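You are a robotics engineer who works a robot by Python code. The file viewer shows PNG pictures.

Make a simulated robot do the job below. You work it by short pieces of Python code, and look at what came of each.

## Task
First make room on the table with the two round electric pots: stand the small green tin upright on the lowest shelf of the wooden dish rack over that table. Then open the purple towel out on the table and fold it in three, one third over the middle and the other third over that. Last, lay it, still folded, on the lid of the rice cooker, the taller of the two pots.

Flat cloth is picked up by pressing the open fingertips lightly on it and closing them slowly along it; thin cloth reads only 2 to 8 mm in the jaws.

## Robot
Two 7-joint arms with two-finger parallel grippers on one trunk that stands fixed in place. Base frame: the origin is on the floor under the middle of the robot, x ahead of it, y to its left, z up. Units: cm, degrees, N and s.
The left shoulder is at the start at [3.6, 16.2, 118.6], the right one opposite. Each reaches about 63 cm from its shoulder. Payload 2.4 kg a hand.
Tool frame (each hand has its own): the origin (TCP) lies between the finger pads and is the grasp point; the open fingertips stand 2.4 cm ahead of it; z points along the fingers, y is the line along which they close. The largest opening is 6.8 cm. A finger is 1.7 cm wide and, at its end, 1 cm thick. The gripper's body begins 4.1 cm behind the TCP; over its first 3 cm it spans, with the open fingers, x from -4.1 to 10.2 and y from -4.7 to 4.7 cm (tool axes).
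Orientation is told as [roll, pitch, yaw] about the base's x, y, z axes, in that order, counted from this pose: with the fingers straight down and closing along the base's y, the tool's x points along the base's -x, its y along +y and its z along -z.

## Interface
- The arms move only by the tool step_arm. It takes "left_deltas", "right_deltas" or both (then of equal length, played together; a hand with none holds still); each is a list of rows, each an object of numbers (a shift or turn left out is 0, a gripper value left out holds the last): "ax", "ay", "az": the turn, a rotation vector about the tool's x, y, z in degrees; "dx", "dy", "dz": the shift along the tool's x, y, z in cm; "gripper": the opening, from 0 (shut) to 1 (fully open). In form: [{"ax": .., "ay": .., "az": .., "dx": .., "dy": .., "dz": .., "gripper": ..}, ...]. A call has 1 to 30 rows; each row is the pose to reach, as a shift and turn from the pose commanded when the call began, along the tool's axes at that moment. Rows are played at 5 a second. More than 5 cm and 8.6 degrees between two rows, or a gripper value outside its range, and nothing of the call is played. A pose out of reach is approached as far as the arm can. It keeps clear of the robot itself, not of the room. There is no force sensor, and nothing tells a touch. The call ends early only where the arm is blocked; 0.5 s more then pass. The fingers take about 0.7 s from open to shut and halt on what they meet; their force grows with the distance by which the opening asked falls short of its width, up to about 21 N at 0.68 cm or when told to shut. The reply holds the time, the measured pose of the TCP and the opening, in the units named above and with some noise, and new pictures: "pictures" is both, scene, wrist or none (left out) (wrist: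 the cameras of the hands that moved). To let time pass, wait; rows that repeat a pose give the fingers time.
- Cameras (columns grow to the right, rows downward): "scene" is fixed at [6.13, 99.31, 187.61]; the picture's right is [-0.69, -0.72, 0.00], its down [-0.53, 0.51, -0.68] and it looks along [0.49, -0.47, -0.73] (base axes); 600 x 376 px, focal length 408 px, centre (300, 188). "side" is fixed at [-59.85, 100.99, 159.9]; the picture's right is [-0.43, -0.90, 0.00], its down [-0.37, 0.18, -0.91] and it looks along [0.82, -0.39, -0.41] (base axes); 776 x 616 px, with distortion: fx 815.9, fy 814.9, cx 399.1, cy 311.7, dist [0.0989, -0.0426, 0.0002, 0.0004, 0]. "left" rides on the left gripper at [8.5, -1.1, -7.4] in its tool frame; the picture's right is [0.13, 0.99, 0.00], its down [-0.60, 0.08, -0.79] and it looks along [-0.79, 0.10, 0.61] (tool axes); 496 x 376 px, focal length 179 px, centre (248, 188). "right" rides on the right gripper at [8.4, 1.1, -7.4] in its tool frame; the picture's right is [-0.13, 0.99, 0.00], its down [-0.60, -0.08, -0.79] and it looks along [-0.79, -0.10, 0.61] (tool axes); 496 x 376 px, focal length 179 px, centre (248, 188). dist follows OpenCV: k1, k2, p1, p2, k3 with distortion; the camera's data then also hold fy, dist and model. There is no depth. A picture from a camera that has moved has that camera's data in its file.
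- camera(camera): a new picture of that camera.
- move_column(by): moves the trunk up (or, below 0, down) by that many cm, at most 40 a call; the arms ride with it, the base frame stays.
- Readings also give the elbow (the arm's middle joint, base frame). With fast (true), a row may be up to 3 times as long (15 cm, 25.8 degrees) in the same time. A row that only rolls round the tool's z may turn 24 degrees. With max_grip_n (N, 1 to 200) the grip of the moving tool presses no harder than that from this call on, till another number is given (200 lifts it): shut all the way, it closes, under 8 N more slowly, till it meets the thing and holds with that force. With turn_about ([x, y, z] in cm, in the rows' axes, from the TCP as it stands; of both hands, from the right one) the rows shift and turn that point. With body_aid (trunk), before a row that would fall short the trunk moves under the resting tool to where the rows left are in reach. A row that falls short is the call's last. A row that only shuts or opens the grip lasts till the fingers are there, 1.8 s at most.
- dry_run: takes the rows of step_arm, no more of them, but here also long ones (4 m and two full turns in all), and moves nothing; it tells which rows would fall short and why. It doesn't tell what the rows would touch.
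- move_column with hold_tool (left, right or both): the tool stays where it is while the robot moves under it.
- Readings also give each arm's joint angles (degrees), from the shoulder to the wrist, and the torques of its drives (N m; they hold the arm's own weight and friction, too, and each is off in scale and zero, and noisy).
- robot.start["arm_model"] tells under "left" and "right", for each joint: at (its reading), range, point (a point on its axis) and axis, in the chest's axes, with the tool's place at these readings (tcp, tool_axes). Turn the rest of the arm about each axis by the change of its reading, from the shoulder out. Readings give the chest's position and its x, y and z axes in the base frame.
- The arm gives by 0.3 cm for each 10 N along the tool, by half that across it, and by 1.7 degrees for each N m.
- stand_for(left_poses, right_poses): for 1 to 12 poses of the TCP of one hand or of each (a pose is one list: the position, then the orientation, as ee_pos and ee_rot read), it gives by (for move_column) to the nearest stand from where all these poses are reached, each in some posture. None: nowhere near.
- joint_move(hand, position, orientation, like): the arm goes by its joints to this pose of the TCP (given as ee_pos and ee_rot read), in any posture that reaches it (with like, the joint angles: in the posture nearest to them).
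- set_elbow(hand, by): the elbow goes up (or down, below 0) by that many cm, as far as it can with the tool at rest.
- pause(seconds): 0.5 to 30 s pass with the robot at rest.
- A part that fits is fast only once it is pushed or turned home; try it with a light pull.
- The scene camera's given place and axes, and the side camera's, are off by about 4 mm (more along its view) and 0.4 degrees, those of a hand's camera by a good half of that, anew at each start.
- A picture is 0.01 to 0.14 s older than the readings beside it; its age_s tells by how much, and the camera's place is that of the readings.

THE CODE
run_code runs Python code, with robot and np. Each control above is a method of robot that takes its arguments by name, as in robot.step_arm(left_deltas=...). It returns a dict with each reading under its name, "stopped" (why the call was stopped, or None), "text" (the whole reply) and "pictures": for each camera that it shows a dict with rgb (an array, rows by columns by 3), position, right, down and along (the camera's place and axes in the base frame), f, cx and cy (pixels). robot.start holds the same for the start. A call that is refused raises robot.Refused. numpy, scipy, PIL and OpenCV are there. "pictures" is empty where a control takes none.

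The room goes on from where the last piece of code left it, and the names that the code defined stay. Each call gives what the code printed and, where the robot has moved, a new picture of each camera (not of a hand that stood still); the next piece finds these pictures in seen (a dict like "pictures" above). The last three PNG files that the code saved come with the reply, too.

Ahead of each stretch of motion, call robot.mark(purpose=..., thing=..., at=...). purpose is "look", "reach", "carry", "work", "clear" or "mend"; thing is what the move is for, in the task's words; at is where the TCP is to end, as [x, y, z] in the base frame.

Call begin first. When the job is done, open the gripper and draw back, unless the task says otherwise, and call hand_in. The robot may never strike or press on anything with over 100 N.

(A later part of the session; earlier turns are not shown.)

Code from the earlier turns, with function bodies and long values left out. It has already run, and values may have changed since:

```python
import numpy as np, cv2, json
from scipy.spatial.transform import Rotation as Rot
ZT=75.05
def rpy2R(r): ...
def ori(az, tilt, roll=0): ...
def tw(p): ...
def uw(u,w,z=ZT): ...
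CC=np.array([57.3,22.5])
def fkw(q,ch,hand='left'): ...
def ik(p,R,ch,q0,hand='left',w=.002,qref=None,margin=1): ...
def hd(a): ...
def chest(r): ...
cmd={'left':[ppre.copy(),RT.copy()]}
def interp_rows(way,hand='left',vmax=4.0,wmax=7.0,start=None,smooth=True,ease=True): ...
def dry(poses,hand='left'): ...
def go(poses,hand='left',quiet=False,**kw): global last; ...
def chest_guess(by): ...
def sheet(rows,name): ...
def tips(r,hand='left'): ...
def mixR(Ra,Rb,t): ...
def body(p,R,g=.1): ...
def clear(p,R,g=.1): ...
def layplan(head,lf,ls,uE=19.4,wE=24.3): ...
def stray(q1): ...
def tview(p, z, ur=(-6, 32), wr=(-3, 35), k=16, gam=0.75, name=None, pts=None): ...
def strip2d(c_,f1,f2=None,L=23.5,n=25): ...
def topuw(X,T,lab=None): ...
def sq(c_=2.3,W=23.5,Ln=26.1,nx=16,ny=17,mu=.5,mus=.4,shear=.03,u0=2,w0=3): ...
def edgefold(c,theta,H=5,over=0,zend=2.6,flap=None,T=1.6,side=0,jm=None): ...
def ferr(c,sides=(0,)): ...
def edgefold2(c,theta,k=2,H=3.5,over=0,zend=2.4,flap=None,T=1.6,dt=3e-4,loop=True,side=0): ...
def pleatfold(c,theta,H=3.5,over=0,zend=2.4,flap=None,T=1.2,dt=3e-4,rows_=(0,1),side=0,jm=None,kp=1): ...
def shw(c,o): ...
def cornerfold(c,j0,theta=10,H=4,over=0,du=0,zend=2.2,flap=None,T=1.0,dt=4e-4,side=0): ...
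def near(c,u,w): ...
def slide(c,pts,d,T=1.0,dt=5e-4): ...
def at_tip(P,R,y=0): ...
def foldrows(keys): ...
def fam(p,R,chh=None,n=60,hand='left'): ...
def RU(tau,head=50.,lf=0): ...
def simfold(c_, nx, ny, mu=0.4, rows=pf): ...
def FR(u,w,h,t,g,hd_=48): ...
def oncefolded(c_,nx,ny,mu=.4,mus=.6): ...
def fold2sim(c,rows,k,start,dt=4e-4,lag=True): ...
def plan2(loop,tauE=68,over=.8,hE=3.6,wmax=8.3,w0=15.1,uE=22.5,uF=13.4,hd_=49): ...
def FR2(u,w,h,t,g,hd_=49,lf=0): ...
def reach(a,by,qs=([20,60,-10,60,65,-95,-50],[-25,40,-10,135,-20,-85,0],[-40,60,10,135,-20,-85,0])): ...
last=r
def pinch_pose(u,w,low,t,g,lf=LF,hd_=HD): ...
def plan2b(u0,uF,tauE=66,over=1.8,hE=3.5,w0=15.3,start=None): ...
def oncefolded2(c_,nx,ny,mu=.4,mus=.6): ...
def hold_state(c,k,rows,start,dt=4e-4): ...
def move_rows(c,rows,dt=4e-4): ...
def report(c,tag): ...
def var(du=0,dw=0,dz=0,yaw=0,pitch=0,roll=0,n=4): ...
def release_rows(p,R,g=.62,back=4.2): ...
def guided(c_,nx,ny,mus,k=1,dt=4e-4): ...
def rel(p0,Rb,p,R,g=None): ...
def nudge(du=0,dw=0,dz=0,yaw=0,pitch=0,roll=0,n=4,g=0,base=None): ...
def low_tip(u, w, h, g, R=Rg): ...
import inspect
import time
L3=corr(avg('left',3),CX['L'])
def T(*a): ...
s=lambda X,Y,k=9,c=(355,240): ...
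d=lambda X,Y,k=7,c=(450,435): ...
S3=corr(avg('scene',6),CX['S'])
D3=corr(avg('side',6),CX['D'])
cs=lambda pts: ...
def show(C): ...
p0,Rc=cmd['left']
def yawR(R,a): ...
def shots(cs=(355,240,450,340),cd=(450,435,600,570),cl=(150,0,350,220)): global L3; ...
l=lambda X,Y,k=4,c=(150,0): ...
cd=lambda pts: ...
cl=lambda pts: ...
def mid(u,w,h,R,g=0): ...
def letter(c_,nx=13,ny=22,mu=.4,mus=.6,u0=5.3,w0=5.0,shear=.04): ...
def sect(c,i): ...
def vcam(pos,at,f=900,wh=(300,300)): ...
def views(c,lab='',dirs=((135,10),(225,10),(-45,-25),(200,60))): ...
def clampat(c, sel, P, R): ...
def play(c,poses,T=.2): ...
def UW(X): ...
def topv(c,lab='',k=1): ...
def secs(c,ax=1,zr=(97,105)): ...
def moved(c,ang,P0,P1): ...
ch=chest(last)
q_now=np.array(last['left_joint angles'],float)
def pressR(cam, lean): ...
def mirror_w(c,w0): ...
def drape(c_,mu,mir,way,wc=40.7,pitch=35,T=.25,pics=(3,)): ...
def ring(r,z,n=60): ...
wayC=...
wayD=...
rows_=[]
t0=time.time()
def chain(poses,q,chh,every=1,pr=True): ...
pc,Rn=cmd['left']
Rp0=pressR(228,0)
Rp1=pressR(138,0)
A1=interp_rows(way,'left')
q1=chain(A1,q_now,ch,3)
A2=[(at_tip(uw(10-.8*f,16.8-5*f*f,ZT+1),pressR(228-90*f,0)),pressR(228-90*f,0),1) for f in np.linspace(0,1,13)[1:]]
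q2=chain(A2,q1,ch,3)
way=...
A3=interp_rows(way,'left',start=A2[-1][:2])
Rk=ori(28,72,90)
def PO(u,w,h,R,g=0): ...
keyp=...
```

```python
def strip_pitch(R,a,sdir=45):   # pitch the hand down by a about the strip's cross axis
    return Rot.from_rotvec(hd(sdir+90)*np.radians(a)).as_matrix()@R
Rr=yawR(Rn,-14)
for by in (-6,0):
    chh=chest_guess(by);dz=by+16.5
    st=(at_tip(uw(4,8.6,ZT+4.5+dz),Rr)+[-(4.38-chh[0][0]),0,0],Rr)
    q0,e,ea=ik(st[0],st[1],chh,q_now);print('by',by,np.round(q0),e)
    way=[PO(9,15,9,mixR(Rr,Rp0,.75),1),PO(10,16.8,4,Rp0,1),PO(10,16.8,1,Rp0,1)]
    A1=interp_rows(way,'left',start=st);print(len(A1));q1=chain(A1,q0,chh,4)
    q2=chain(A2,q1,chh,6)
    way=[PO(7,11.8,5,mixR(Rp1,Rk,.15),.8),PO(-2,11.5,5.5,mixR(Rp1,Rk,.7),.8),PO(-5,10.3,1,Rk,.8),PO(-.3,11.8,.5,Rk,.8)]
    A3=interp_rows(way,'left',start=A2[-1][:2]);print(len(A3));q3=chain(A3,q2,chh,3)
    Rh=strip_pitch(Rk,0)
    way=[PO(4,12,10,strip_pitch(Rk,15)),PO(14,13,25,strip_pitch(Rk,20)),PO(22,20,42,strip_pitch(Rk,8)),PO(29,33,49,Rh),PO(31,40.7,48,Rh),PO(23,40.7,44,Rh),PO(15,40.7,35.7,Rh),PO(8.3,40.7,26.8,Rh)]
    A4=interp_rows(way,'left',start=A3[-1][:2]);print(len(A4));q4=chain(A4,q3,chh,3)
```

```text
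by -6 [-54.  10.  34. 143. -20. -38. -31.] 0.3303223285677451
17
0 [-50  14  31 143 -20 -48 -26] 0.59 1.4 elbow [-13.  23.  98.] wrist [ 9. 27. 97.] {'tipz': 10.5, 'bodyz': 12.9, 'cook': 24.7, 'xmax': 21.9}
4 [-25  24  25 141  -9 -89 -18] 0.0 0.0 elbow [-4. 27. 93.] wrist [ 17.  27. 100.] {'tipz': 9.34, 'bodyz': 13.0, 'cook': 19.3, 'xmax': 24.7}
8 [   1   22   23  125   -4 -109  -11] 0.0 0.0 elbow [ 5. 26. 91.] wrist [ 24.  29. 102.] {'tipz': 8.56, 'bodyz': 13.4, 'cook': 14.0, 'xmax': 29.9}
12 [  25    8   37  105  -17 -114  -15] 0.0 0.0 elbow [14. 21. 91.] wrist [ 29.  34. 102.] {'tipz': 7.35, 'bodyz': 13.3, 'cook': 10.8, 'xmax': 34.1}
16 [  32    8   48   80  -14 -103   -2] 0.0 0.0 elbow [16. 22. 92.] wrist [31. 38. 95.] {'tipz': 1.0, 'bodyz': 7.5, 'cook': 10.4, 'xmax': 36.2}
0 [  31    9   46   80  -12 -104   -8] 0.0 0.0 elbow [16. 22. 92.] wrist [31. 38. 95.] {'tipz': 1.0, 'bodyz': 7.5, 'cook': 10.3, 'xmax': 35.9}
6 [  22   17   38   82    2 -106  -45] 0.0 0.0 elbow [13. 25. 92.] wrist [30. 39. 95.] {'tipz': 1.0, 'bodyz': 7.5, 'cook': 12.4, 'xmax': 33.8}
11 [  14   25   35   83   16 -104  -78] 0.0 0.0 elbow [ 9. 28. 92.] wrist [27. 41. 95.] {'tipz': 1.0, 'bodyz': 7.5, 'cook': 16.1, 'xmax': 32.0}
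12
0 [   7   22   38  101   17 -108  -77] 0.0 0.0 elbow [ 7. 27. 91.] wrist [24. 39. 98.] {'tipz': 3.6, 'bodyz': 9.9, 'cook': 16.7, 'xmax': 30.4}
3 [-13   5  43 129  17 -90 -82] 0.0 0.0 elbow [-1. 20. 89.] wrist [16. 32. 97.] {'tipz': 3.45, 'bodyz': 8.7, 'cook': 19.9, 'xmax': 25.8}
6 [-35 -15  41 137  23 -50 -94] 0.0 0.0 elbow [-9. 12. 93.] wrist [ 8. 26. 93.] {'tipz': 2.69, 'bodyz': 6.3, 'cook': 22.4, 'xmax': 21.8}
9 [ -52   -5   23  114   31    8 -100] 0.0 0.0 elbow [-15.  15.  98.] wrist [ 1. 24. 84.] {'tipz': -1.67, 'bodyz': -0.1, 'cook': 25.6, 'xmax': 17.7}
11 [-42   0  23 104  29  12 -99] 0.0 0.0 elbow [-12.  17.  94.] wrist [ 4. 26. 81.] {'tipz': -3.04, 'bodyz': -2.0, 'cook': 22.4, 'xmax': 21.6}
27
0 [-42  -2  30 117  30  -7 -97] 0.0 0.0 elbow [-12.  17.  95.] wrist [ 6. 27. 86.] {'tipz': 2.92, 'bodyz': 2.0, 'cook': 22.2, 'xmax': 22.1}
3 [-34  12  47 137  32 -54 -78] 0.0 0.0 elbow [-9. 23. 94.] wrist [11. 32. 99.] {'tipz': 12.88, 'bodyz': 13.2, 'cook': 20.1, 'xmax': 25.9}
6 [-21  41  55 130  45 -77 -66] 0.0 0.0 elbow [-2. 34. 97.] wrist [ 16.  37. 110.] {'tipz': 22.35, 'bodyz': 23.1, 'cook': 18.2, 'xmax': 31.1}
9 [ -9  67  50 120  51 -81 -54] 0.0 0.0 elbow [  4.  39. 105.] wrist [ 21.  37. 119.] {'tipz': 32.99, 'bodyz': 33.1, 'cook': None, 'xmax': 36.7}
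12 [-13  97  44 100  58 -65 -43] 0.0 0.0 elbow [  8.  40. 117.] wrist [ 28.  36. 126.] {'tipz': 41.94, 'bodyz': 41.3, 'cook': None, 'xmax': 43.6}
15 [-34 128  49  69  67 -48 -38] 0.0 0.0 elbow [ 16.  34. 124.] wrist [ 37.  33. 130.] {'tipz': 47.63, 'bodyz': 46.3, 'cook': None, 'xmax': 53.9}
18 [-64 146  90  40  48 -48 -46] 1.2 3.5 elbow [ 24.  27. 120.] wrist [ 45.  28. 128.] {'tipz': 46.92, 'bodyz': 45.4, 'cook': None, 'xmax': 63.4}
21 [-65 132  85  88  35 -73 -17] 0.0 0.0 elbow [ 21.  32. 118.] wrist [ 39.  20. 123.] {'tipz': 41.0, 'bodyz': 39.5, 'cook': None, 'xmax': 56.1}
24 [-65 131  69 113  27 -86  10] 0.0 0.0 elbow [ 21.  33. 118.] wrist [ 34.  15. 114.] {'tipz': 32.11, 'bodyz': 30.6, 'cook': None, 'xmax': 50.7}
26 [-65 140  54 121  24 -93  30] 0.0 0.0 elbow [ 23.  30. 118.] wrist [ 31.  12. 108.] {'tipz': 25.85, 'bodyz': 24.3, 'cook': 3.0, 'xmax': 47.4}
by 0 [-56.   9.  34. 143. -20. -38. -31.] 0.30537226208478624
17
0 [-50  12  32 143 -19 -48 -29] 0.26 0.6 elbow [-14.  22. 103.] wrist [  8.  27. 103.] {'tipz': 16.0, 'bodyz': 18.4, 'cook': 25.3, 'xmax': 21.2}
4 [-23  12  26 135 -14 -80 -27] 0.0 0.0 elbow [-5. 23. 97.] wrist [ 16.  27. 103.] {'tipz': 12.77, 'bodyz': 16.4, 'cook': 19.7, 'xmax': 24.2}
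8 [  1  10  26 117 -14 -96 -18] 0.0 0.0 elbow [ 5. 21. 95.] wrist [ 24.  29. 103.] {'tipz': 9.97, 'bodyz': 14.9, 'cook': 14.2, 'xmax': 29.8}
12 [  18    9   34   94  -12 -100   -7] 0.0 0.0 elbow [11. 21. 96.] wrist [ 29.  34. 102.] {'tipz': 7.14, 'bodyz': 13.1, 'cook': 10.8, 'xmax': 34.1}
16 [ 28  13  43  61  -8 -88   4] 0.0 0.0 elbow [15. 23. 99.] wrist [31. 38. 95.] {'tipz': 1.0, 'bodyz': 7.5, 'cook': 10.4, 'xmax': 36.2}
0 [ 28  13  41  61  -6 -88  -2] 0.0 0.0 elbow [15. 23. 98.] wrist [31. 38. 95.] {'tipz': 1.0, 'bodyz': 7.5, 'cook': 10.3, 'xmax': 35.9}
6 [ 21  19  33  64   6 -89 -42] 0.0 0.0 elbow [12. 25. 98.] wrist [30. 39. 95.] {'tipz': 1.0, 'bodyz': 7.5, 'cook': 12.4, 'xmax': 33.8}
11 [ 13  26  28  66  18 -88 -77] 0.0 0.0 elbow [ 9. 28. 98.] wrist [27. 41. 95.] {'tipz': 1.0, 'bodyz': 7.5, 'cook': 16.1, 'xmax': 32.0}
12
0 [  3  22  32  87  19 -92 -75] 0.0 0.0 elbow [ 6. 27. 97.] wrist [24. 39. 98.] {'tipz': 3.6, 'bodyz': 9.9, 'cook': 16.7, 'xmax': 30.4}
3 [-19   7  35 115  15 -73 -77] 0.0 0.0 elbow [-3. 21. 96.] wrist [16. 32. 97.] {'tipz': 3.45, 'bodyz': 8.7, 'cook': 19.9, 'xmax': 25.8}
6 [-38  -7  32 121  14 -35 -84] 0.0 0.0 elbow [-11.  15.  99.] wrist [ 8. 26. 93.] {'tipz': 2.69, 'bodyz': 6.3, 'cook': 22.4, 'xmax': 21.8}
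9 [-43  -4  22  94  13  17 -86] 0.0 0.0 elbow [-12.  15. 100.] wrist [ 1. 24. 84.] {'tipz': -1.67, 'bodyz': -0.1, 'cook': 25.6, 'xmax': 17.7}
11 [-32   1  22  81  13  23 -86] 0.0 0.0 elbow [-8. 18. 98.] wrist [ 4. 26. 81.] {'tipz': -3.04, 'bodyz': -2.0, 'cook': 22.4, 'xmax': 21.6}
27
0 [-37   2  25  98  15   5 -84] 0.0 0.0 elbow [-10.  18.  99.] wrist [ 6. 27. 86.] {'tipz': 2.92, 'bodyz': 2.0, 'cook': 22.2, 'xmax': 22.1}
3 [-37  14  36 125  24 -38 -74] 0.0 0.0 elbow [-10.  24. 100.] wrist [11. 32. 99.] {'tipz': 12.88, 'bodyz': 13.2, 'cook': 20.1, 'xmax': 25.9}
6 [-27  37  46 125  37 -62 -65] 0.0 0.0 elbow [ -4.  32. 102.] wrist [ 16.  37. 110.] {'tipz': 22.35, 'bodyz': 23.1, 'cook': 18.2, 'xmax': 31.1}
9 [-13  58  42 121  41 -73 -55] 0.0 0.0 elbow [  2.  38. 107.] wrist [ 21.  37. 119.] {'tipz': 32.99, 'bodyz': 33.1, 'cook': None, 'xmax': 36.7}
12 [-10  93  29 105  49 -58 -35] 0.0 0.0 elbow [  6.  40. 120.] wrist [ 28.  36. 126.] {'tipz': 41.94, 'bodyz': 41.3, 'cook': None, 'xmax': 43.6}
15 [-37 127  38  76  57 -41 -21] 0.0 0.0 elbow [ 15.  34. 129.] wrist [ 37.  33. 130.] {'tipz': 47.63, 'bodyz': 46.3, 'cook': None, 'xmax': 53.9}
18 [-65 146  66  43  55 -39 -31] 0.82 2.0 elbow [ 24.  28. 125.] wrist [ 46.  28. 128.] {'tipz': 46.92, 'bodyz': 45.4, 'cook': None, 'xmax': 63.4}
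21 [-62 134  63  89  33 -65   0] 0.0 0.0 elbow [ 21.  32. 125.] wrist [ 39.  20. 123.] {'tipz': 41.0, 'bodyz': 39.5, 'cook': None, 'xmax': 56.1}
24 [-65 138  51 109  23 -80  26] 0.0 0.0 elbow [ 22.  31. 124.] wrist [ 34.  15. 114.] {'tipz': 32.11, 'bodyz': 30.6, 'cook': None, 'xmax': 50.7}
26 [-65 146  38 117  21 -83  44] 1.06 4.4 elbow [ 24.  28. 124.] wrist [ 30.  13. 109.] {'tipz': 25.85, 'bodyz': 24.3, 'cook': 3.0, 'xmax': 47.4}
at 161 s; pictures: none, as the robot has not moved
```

```python
rl=[mid(6.4,8.85,3.0,yawR(Rc,29)),low_tip(6.25,8.85,2.78,.15,yawR(Rc,28)),low_tip(6.2,8.85,2.75,.32,yawR(Rc,27)),low_tip(6.0,8.8,2.78,.4,yawR(Rc,26)),low_tip(5.1,8.6,2.8,.45,yawR(Rc,22)),low_tip(4.0,8.3,2.9,.5,yawR(Rc,17)),low_tip(3.2,8.1,3.1,.55,yawR(Rc,13))]
ch=chest(last);chain(rl,q_now,ch)
print(dry(rl,'left'))
robot.mark(purpose='clear',thing='purple towel',at=[float(x) for x in rl[-1][0]])
r=go(rl,'left')
time.sleep(.8)
shots()
```

```text
0 [-33   8  30 139 -26 -53 -36] 0.0 0.0 elbow [-8. 21. 83.] wrist [13. 27. 85.] {'tipz': 2.06, 'bodyz': 1.0, 'cook': 21.7, 'xmax': 23.8}
1 [-34   9  31 139 -24 -53 -36] 0.0 0.0 elbow [-9. 21. 83.] wrist [13. 27. 85.] {'tipz': 1.84, 'bodyz': 1.3, 'cook': 21.8, 'xmax': 23.9}
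2 [-35  10  32 140 -22 -53 -36] 0.0 0.0 elbow [-9. 22. 84.] wrist [13. 27. 86.] {'tipz': 1.81, 'bodyz': 1.8, 'cook': 21.9, 'xmax': 24.2}
3 [-36  11  32 141 -21 -52 -36] 0.0 0.0 elbow [-9. 22. 84.] wrist [12. 27. 86.] {'tipz': 1.84, 'bodyz': 2.1, 'cook': 22.2, 'xmax': 24.1}
4 [-42  11  34 142 -18 -47 -36] 0.0 0.0 elbow [-11.  22.  86.] wrist [11. 28. 86.] {'tipz': 1.86, 'bodyz': 2.2, 'cook': 23.3, 'xmax': 23.5}
5 [-49  11  37 143 -15 -39 -35] 0.0 0.0 elbow [-13.  22.  88.] wrist [ 9. 28. 87.] {'tipz': 1.96, 'bodyz': 2.5, 'cook': 23.9, 'xmax': 22.6}
6 [-55  11  39 143 -12 -33 -34] 0.0 0.0 elbow [-14.  22.  90.] wrist [ 7. 29. 87.] {'tipz': 2.16, 'bodyz': 2.9, 'cook': 24.2, 'xmax': 22.0}
every row is in reach
t 162.8 pos [18.97, 38.57, 80.86] err [0.04 0.09 0.08] 0.3 w 3.79 q [-55.3, 10.5, 39.0, 143.7, -12.1, -32.3, -33.8] tau [-2.26, 1.17, 2.58, 3.62, -0.37, 0.53, -0.04] elbow [-14.21, 22.19, 90.14] chest [4.11, 0.03, 102.13] stopped None
at 163 s; pictures: scene, left, side, a.png, b.png, c.png
```

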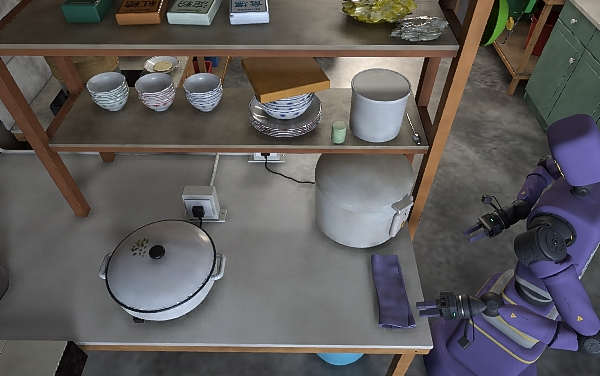

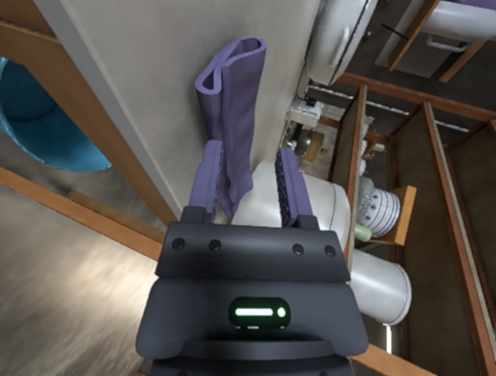

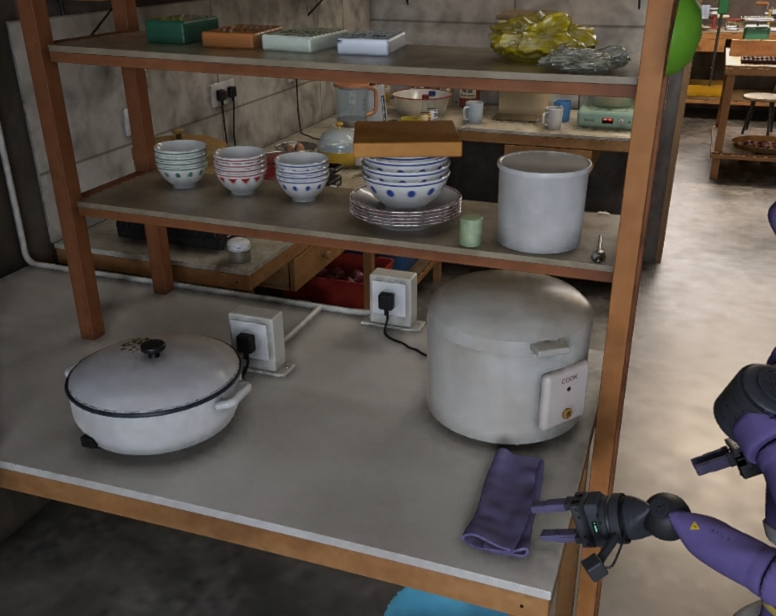

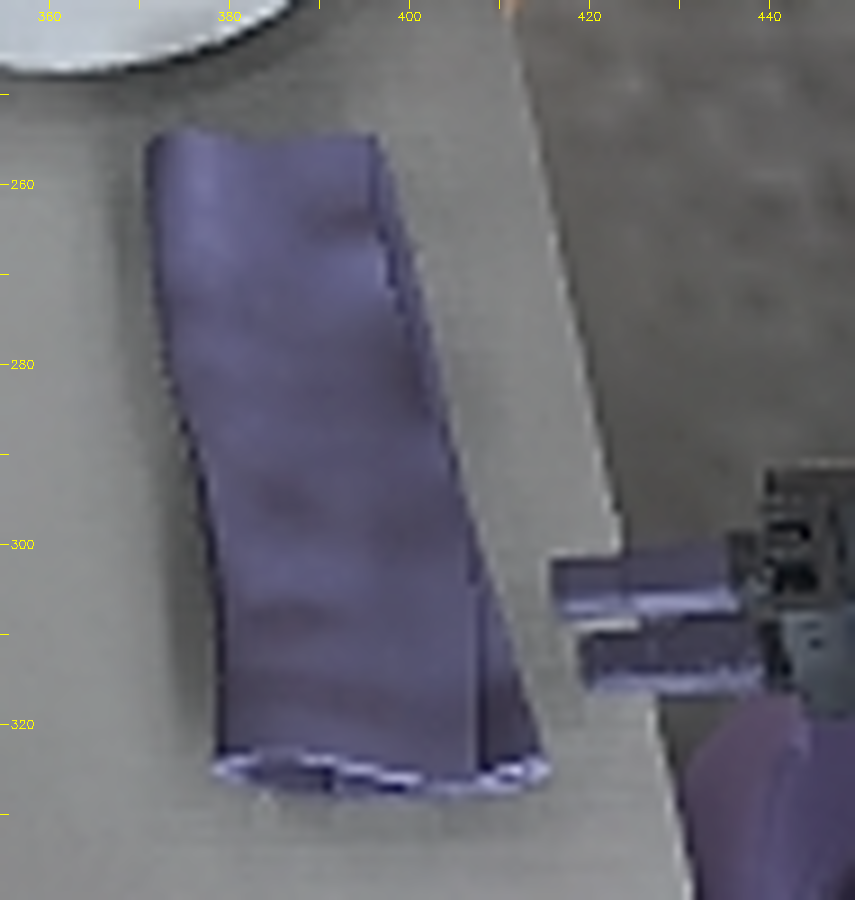

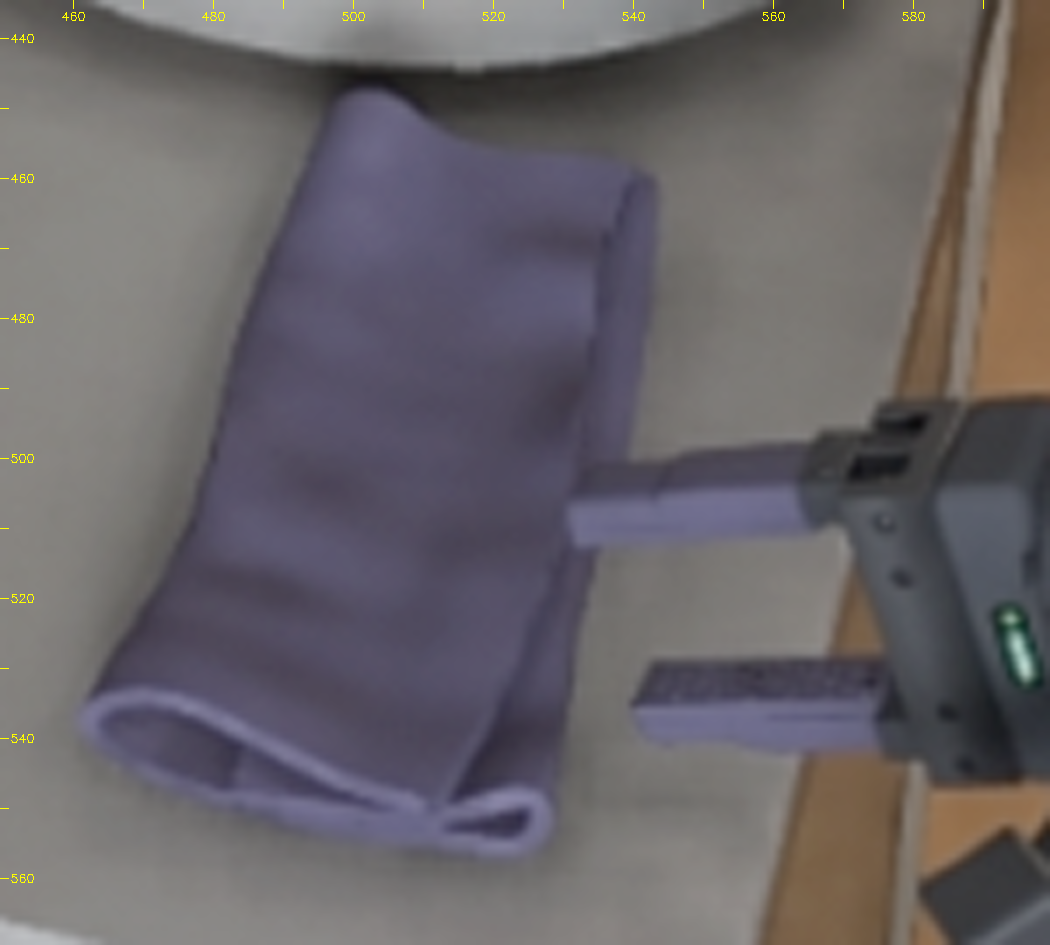

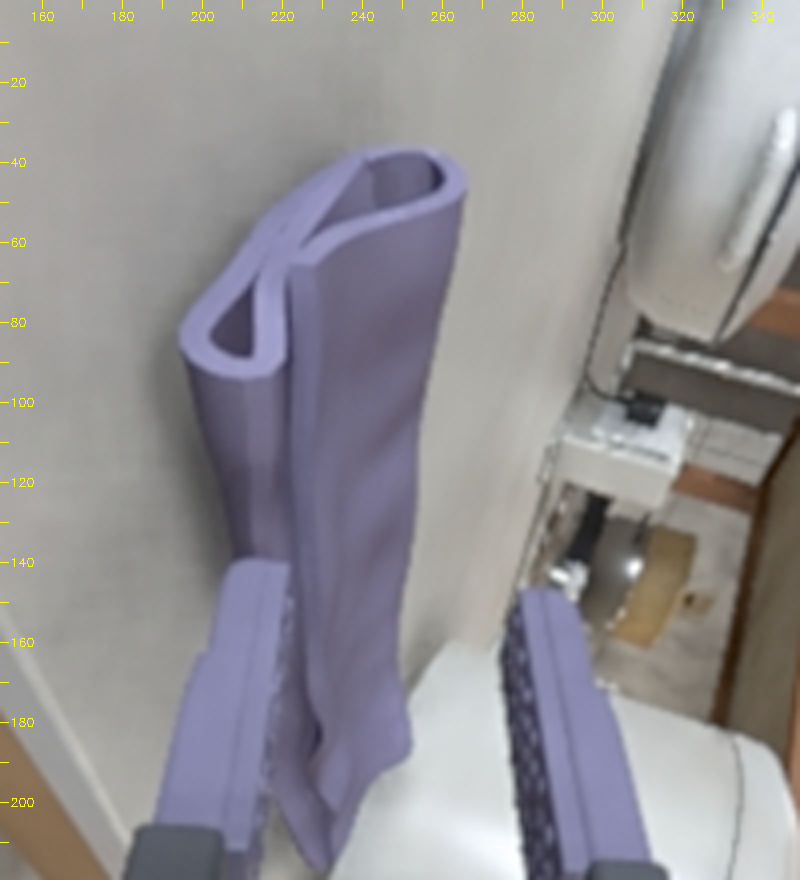

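```python
l=lambda X,Y,k=4,c=(150,0):(L3,c[0]+X/k,c[1]+Y/k)
print('A',T(s(480,778),d(440,808),l(303,265)))
print('fold1 front',T(s(548,770),d(552,818),l(235,378)))
print('fold2 front',T(s(215,768),d(82,718),l(432,148)))
print('flap1 edge',T(s(335,785),d(235,795),l(362,160)))
print('B',T(s(370,138),d(632,175)))
a=tview(S3,ZT+1.3,ur=(-2,22),wr=(0,33),k=22);b=tview(D3,ZT+1.3,ur=(-2,22),wr=(0,33),k=22);sheet([[a,b]],'a.png')
robot.mark(purpose='reach',thing='purple towel (folded)',at=[16.5,38.6,97.5])
r=robot.move_column(by=16.5);last=r;print(r['text'])
for h_ in('left','right'): cmd[h_]=[np.array(r[h_+'_ee_pos'],float),rpy2R(r[h_+'_ee_rot'])]
```

```text
A (array([6.52, 4.44, 1.83]), array([0.16, 0.07, 0.09]))
fold1 front (array([4.26, 4.96, 1.77]), array([0.05, 0.03, 0.07]))
fold2 front (array([14.55,  5.13,  1.12]), array([0.02, 0.09, 0.08]))
flap1 edge (array([10.9 ,  4.48,  0.9 ]), array([0.24, 0.13, 0.11]))
B (array([ 6.77, 27.63,  2.5 ]), array([0.08, 0.08]))
clock: 165.3
left_ee_pos: [19.03, 38.55, 97.21]
left_ee_rot: [67.9, 1.3, -50.8]
left_gripper_width: 3.79
left_joint angles: [-53.9, 14.0, 36.3, 142.4, -11.7, -38.5, -37.1]
left_joint torques: [-2.35, 2.85, 3.12, 4.41, -0.28, 0.41, 0.02]
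left_elbow: [-14.65, 23.48, 104.49]
right_ee_pos: [23.95, 2.96, 93.82]
right_ee_rot: [-35.3, 57.7, -157.8]
right_gripper_width: 2.71
right_joint angles: [47.5, 47.6, -97.3, 134.5, -12.7, -34.7, -100.4]
right_joint torques: [4.5, 1.0, 1.74, 2.37, -0.5, 0.33, -0.02]
right_elbow: [15.77, -32.15, 105.39]
trunk travel left (down, up): [-40.0, 45.0]
chest position: [1.72, 0.12, 118.76]
chest axes: [[0.9979, 0.0, -0.0648], [0.0, 1.0, -0.0006], [0.0648, 0.0006, 0.9979]]
at 165 s; pictures: scene, right, left, side, a.png
```

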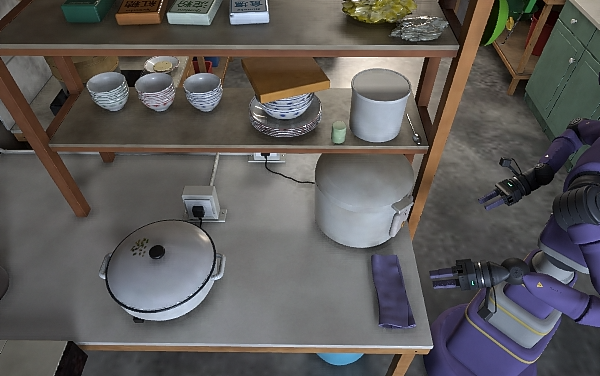

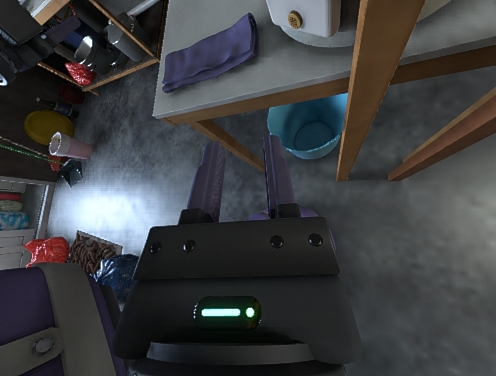

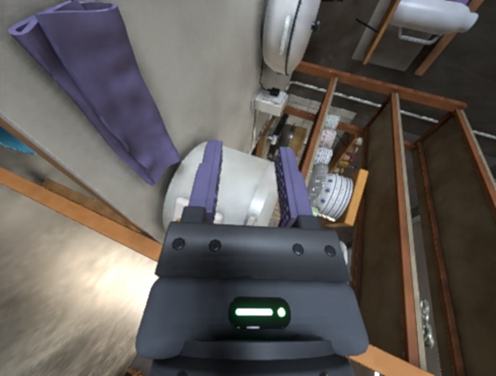

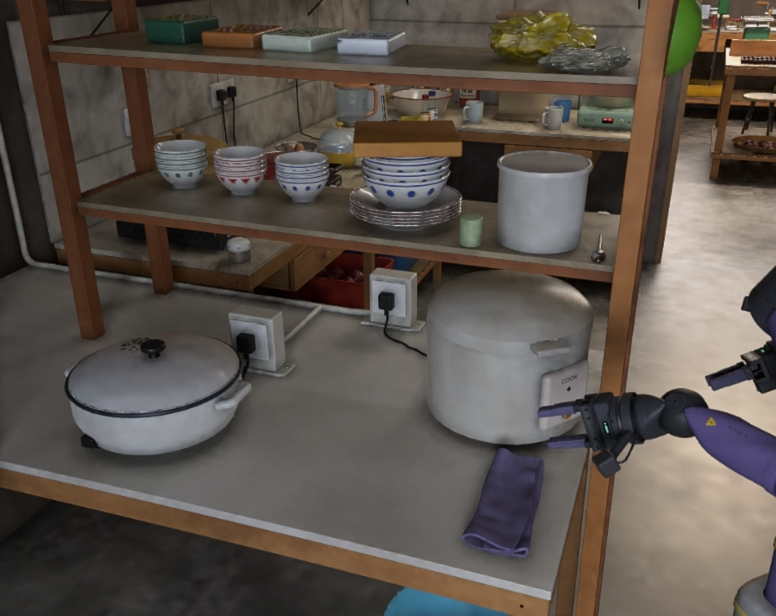

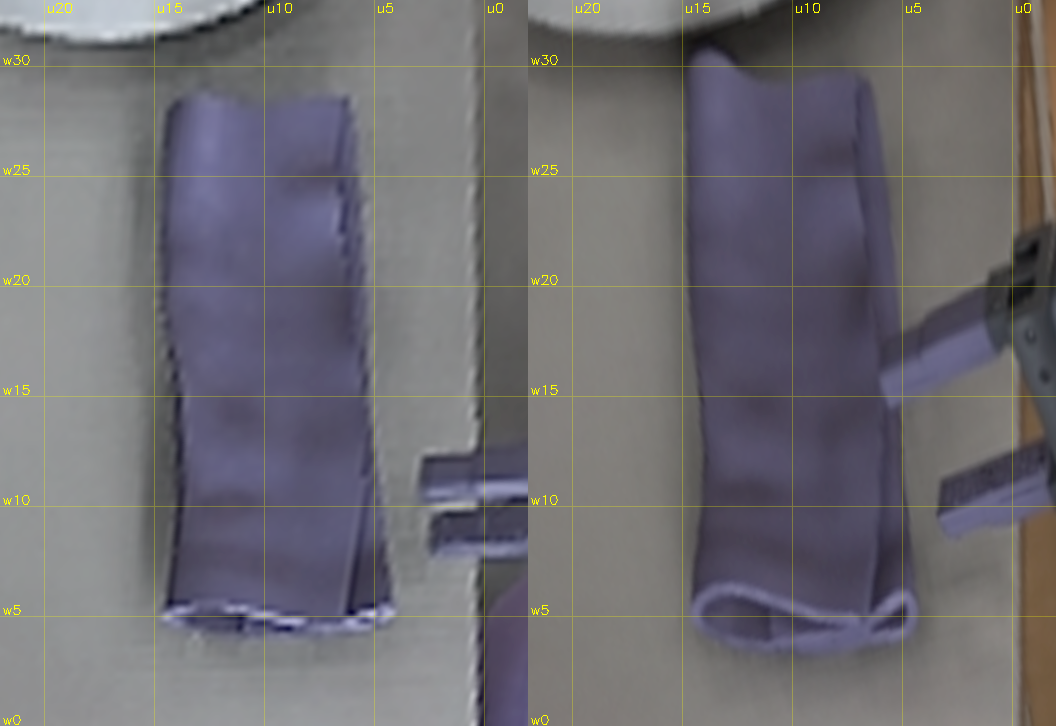

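```python
ch=chest(last);q_now=np.array(last['left_joint angles'],float)
Rn=cmd['left'][1];Rp0=pressR(227.5,0)
way=[PO(7.5,13,13,mixR(Rn,Rp0,.55),.9),PO(9.8,16.3,6,mixR(Rn,Rp0,.93),1),PO(9.9,16.55,2.6,Rp0,1)]
A1=interp_rows(way,'left',wmax=7.8)+[PO(9.9,16.55,1.6,Rp0,1),PO(9.9,16.55,1.05,Rp0,1),PO(9.9,16.55,.85,Rp0,1)]
print(len(A1));chain(A1,q_now,ch,3);print(dry(A1,'left'))
```

```text
18
0 [-47  15  33 142 -11 -49 -36] 0.0 0.0 elbow [-13.  24. 102.] wrist [  9.  28. 104.] {'tipz': 16.58, 'bodyz': 18.7, 'cook': 23.6, 'xmax': 23.2}
3 [-26  14  28 137 -11 -74 -32] 0.0 0.0 elbow [-6. 23. 98.] wrist [ 15.  27. 104.] {'tipz': 14.07, 'bodyz': 17.2, 'cook': 20.4, 'xmax': 24.9}
6 [ -7  11  26 126 -12 -91 -25] 0.0 0.0 elbow [ 1. 22. 95.] wrist [ 21.  28. 104.] {'tipz': 11.78, 'bodyz': 16.0, 'cook': 16.1, 'xmax': 27.4}
9 [  8   9  30 109 -12 -99 -16] 0.0 0.0 elbow [ 8. 21. 96.] wrist [ 26.  31. 103.] {'tipz': 9.54, 'bodyz': 14.8, 'cook': 12.9, 'xmax': 31.6}
12 [  22    9   37   87  -11 -100   -5] 0.0 0.0 elbow [13. 22. 97.] wrist [ 30.  35. 101.] {'tipz': 6.98, 'bodyz': 13.1, 'cook': 10.5, 'xmax': 34.8}
15 [ 28  13  43  62  -8 -89   3] 0.0 0.0 elbow [15. 23. 99.] wrist [31. 38. 96.] {'tipz': 1.6, 'bodyz': 8.1, 'cook': 10.7, 'xmax': 36.0}
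17 [ 29  13  43  60  -8 -87   4] 0.0 0.0 elbow [15. 23. 99.] wrist [31. 38. 95.] {'tipz': 0.85, 'bodyz': 7.3, 'cook': 10.7, 'xmax': 36.0}
every row is in reach
at 165 s; pictures: scene, side
```

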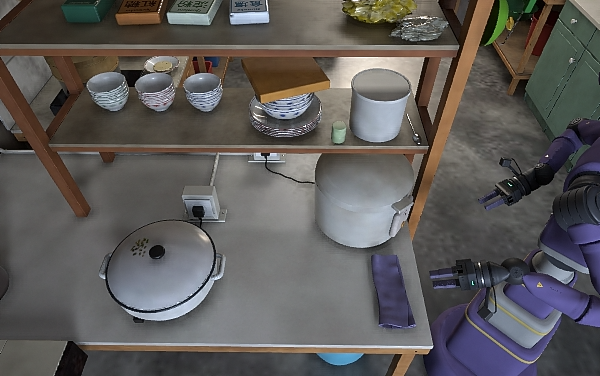

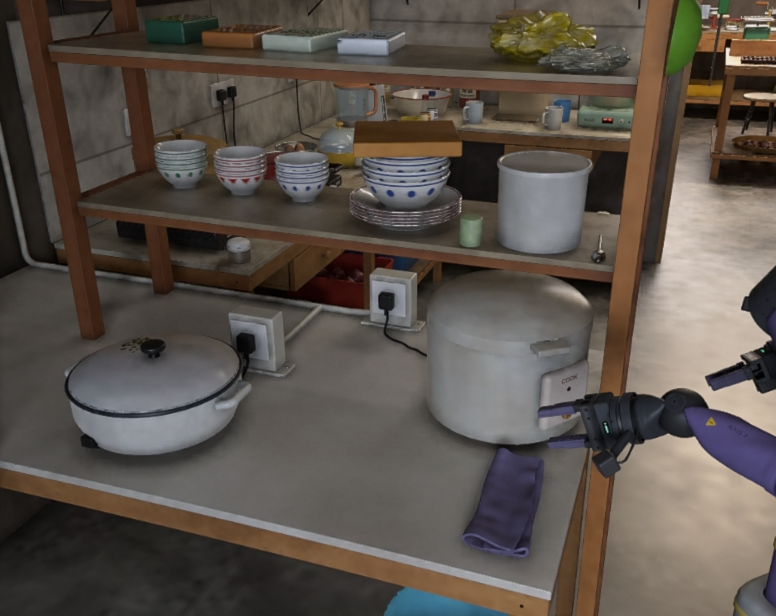

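```python
robot.mark(purpose='reach',thing='purple towel (folded)',at=[float(x) for x in A1[-1][0]])
r=go(A1,'left')
tp=tips(r);print(np.c_[np.array([tw(x) for x in tp]),tp[:,2]-ZT].round(2))
shots(cl=(100,0,400,230))
```

```text
t 169.2 pos [30.93, 37.98, 78.64] err [ 0.13 -0.27  0.34] 0.4 w 6.66 q [27.1, 12.0, 44.1, 63.7, -7.6, -88.5, 2.8] tau [3.86, 5.07, -0.45, 3.44, -0.14, -0.06, 0.08] elbow [14.48, 23.07, 98.06] chest [2.04, 0.02, 118.72] stopped None
[[10.79 20.14  1.21]
 [10.84 21.14  1.22]
 [ 9.1  20.21  1.21]
 [ 9.14 21.21  1.22]
 [10.52 13.48  1.17]
 [10.47 12.48  1.16]
 [ 8.82 13.55  1.17]
 [ 8.77 12.56  1.16]]
at 169 s; pictures: scene, left, side, a.png, b.png, c.png
```

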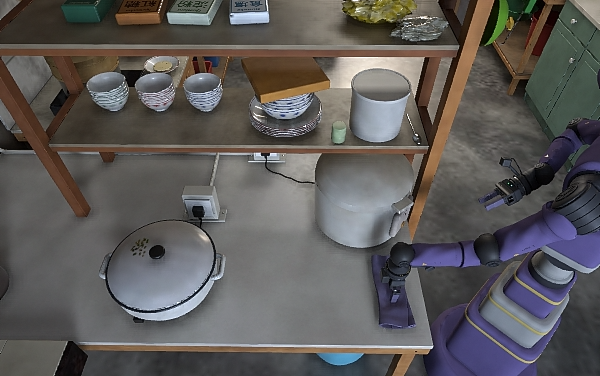

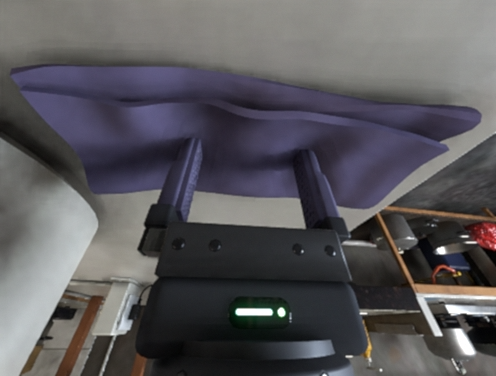

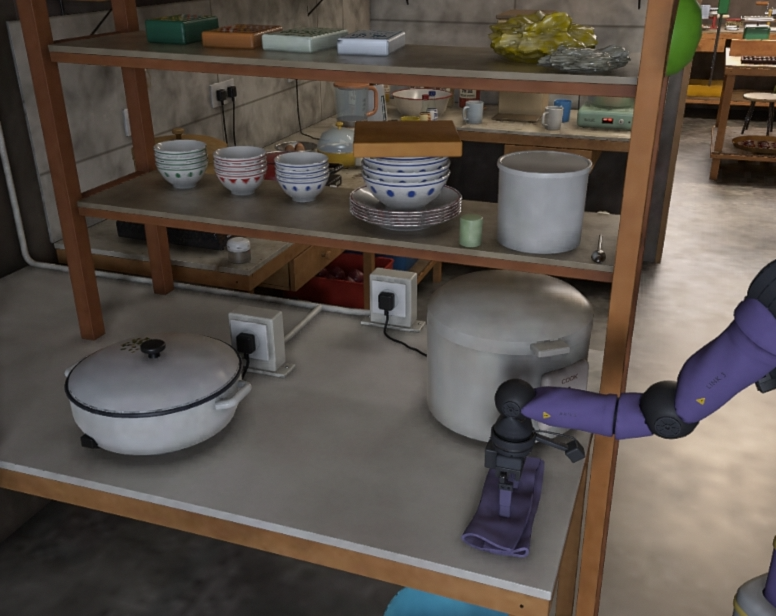

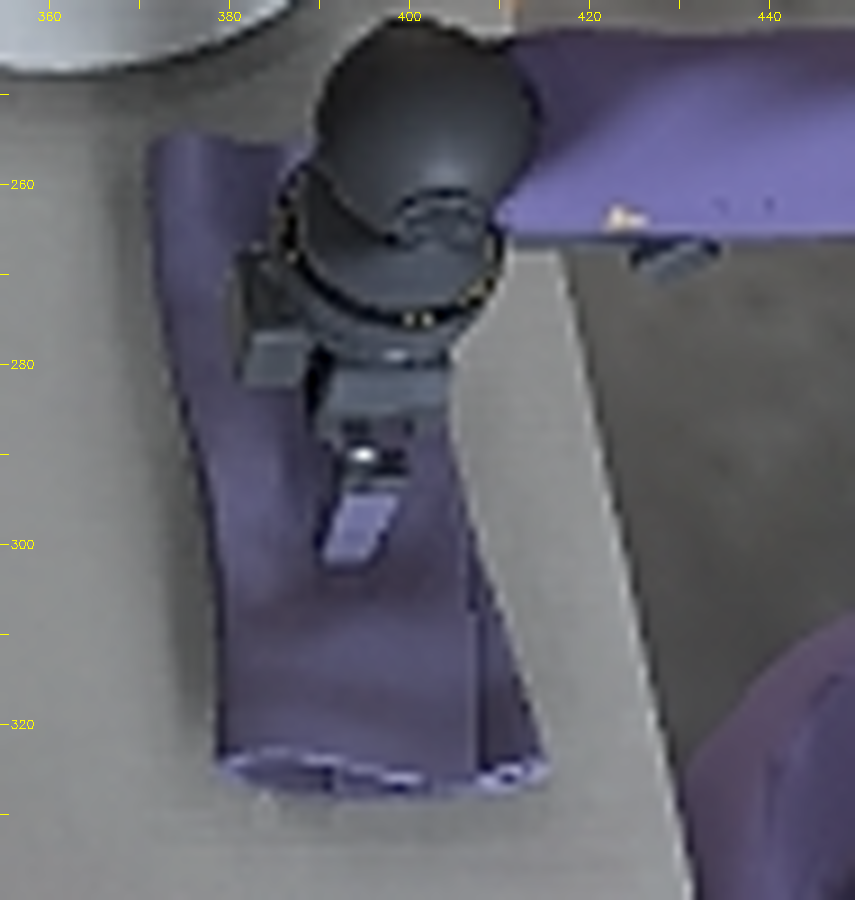

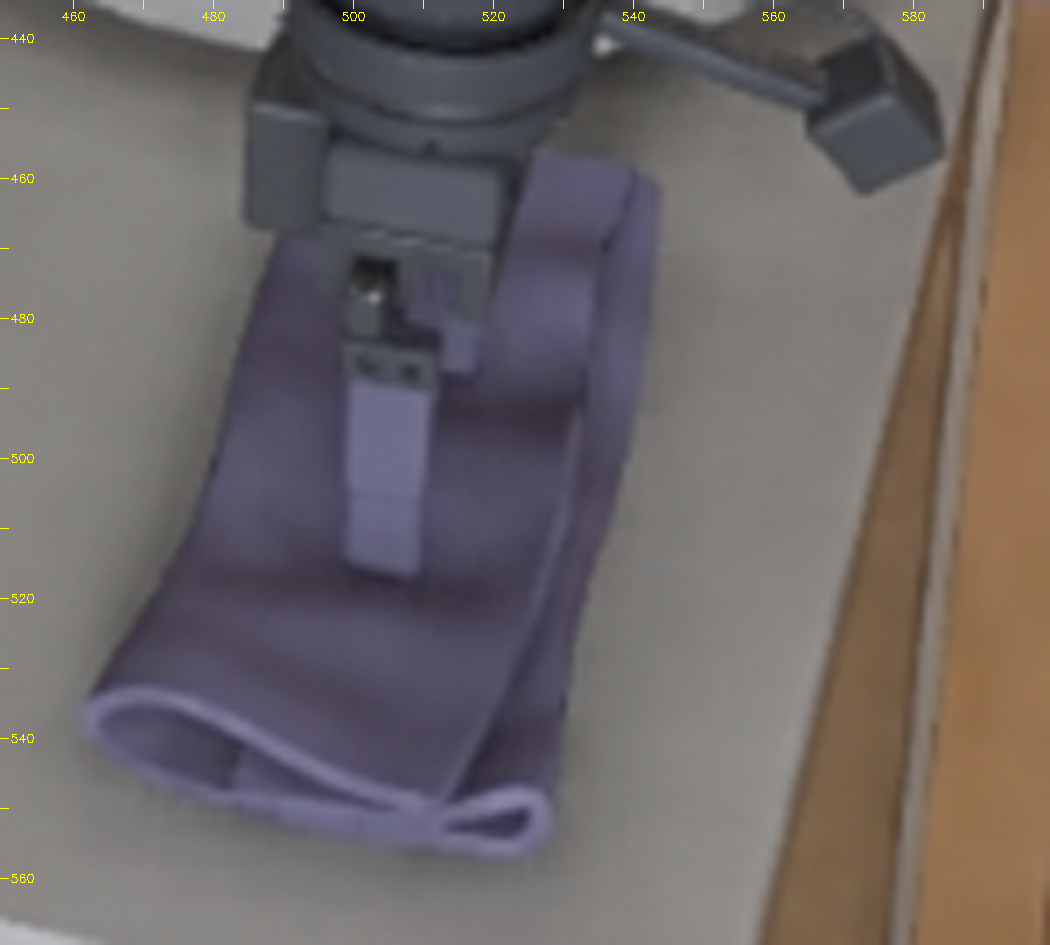

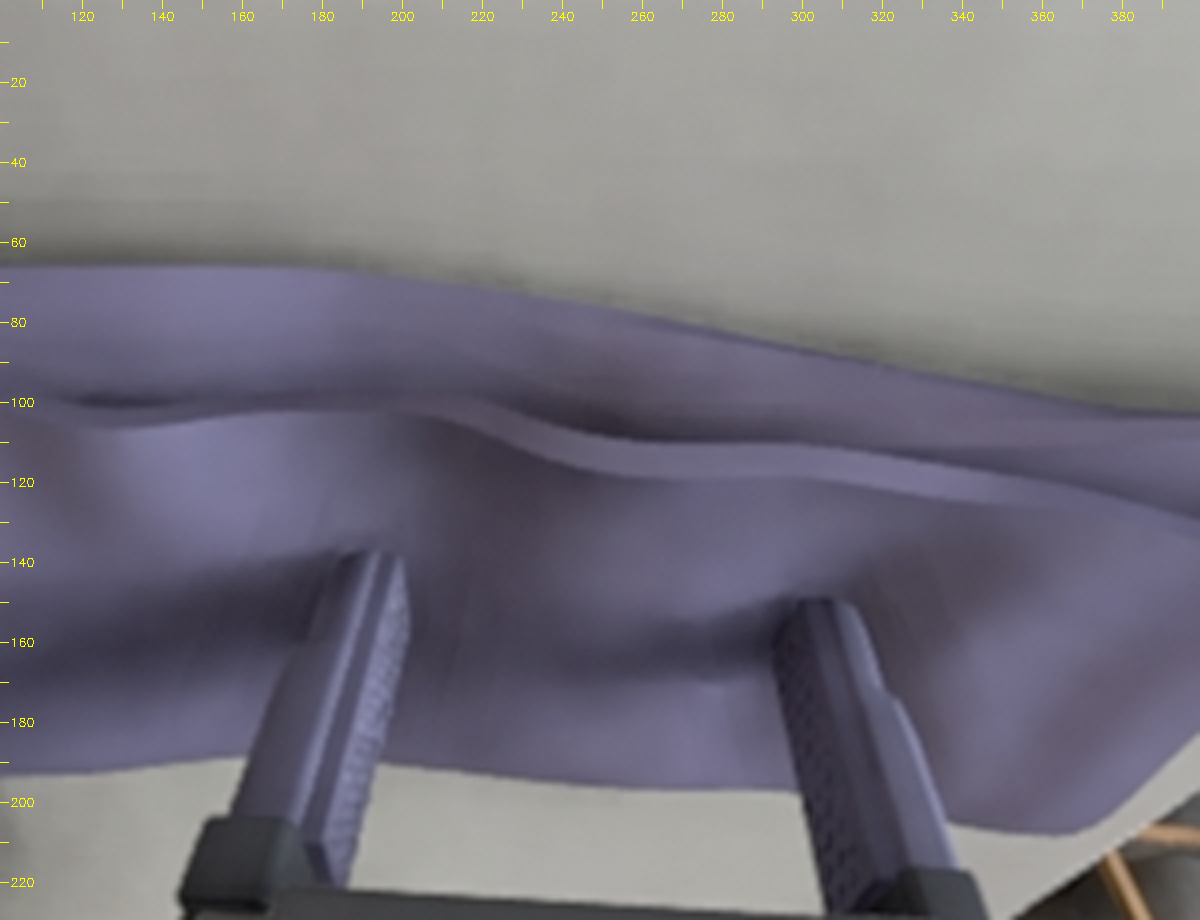

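```python
def turnpose(a,h=1.05):
    f=a/91.;sm=f*f*(3-2*f)
    return PO(9.9-.9*sm,16.55-4.6*f*f,h,pressR(227.5-a,0),1)
B1=[turnpose(a) for a in (3,9,16,23)]
robot.mark(purpose='work',thing='purple towel (folded): slide one end over the table edge',at=[float(x) for x in turnpose(91)[0]])
r=go(B1,'left')
tp=tips(r);print(np.c_[np.array([tw(x) for x in tp]),tp[:,2]-ZT].round(2))
shots(cl=(100,0,400,230))
```

```text
t 170.3 pos [30.54, 38.28, 78.61] err [ 0.05 -0.07  0.11] 0.4 w 6.66 q [24.1, 14.6, 38.8, 64.9, -1.7, -89.4, -16.6] tau [3.99, 5.34, -0.48, 3.43, 0.05, -0.11, -0.04] elbow [13.26, 23.8, 98.02] chest [2.02, 0.07, 118.72] stopped None
[[ 9.37 19.77  1.18]
 [ 9.02 20.71  1.19]
 [ 7.78 19.18  1.17]
 [ 7.43 20.11  1.18]
 [11.7  13.53  1.15]
 [12.05 12.6   1.14]
 [10.11 12.94  1.14]
 [10.46 12.    1.13]]
at 170 s; pictures: scene, left, side, a.png, b.png, c.png
```

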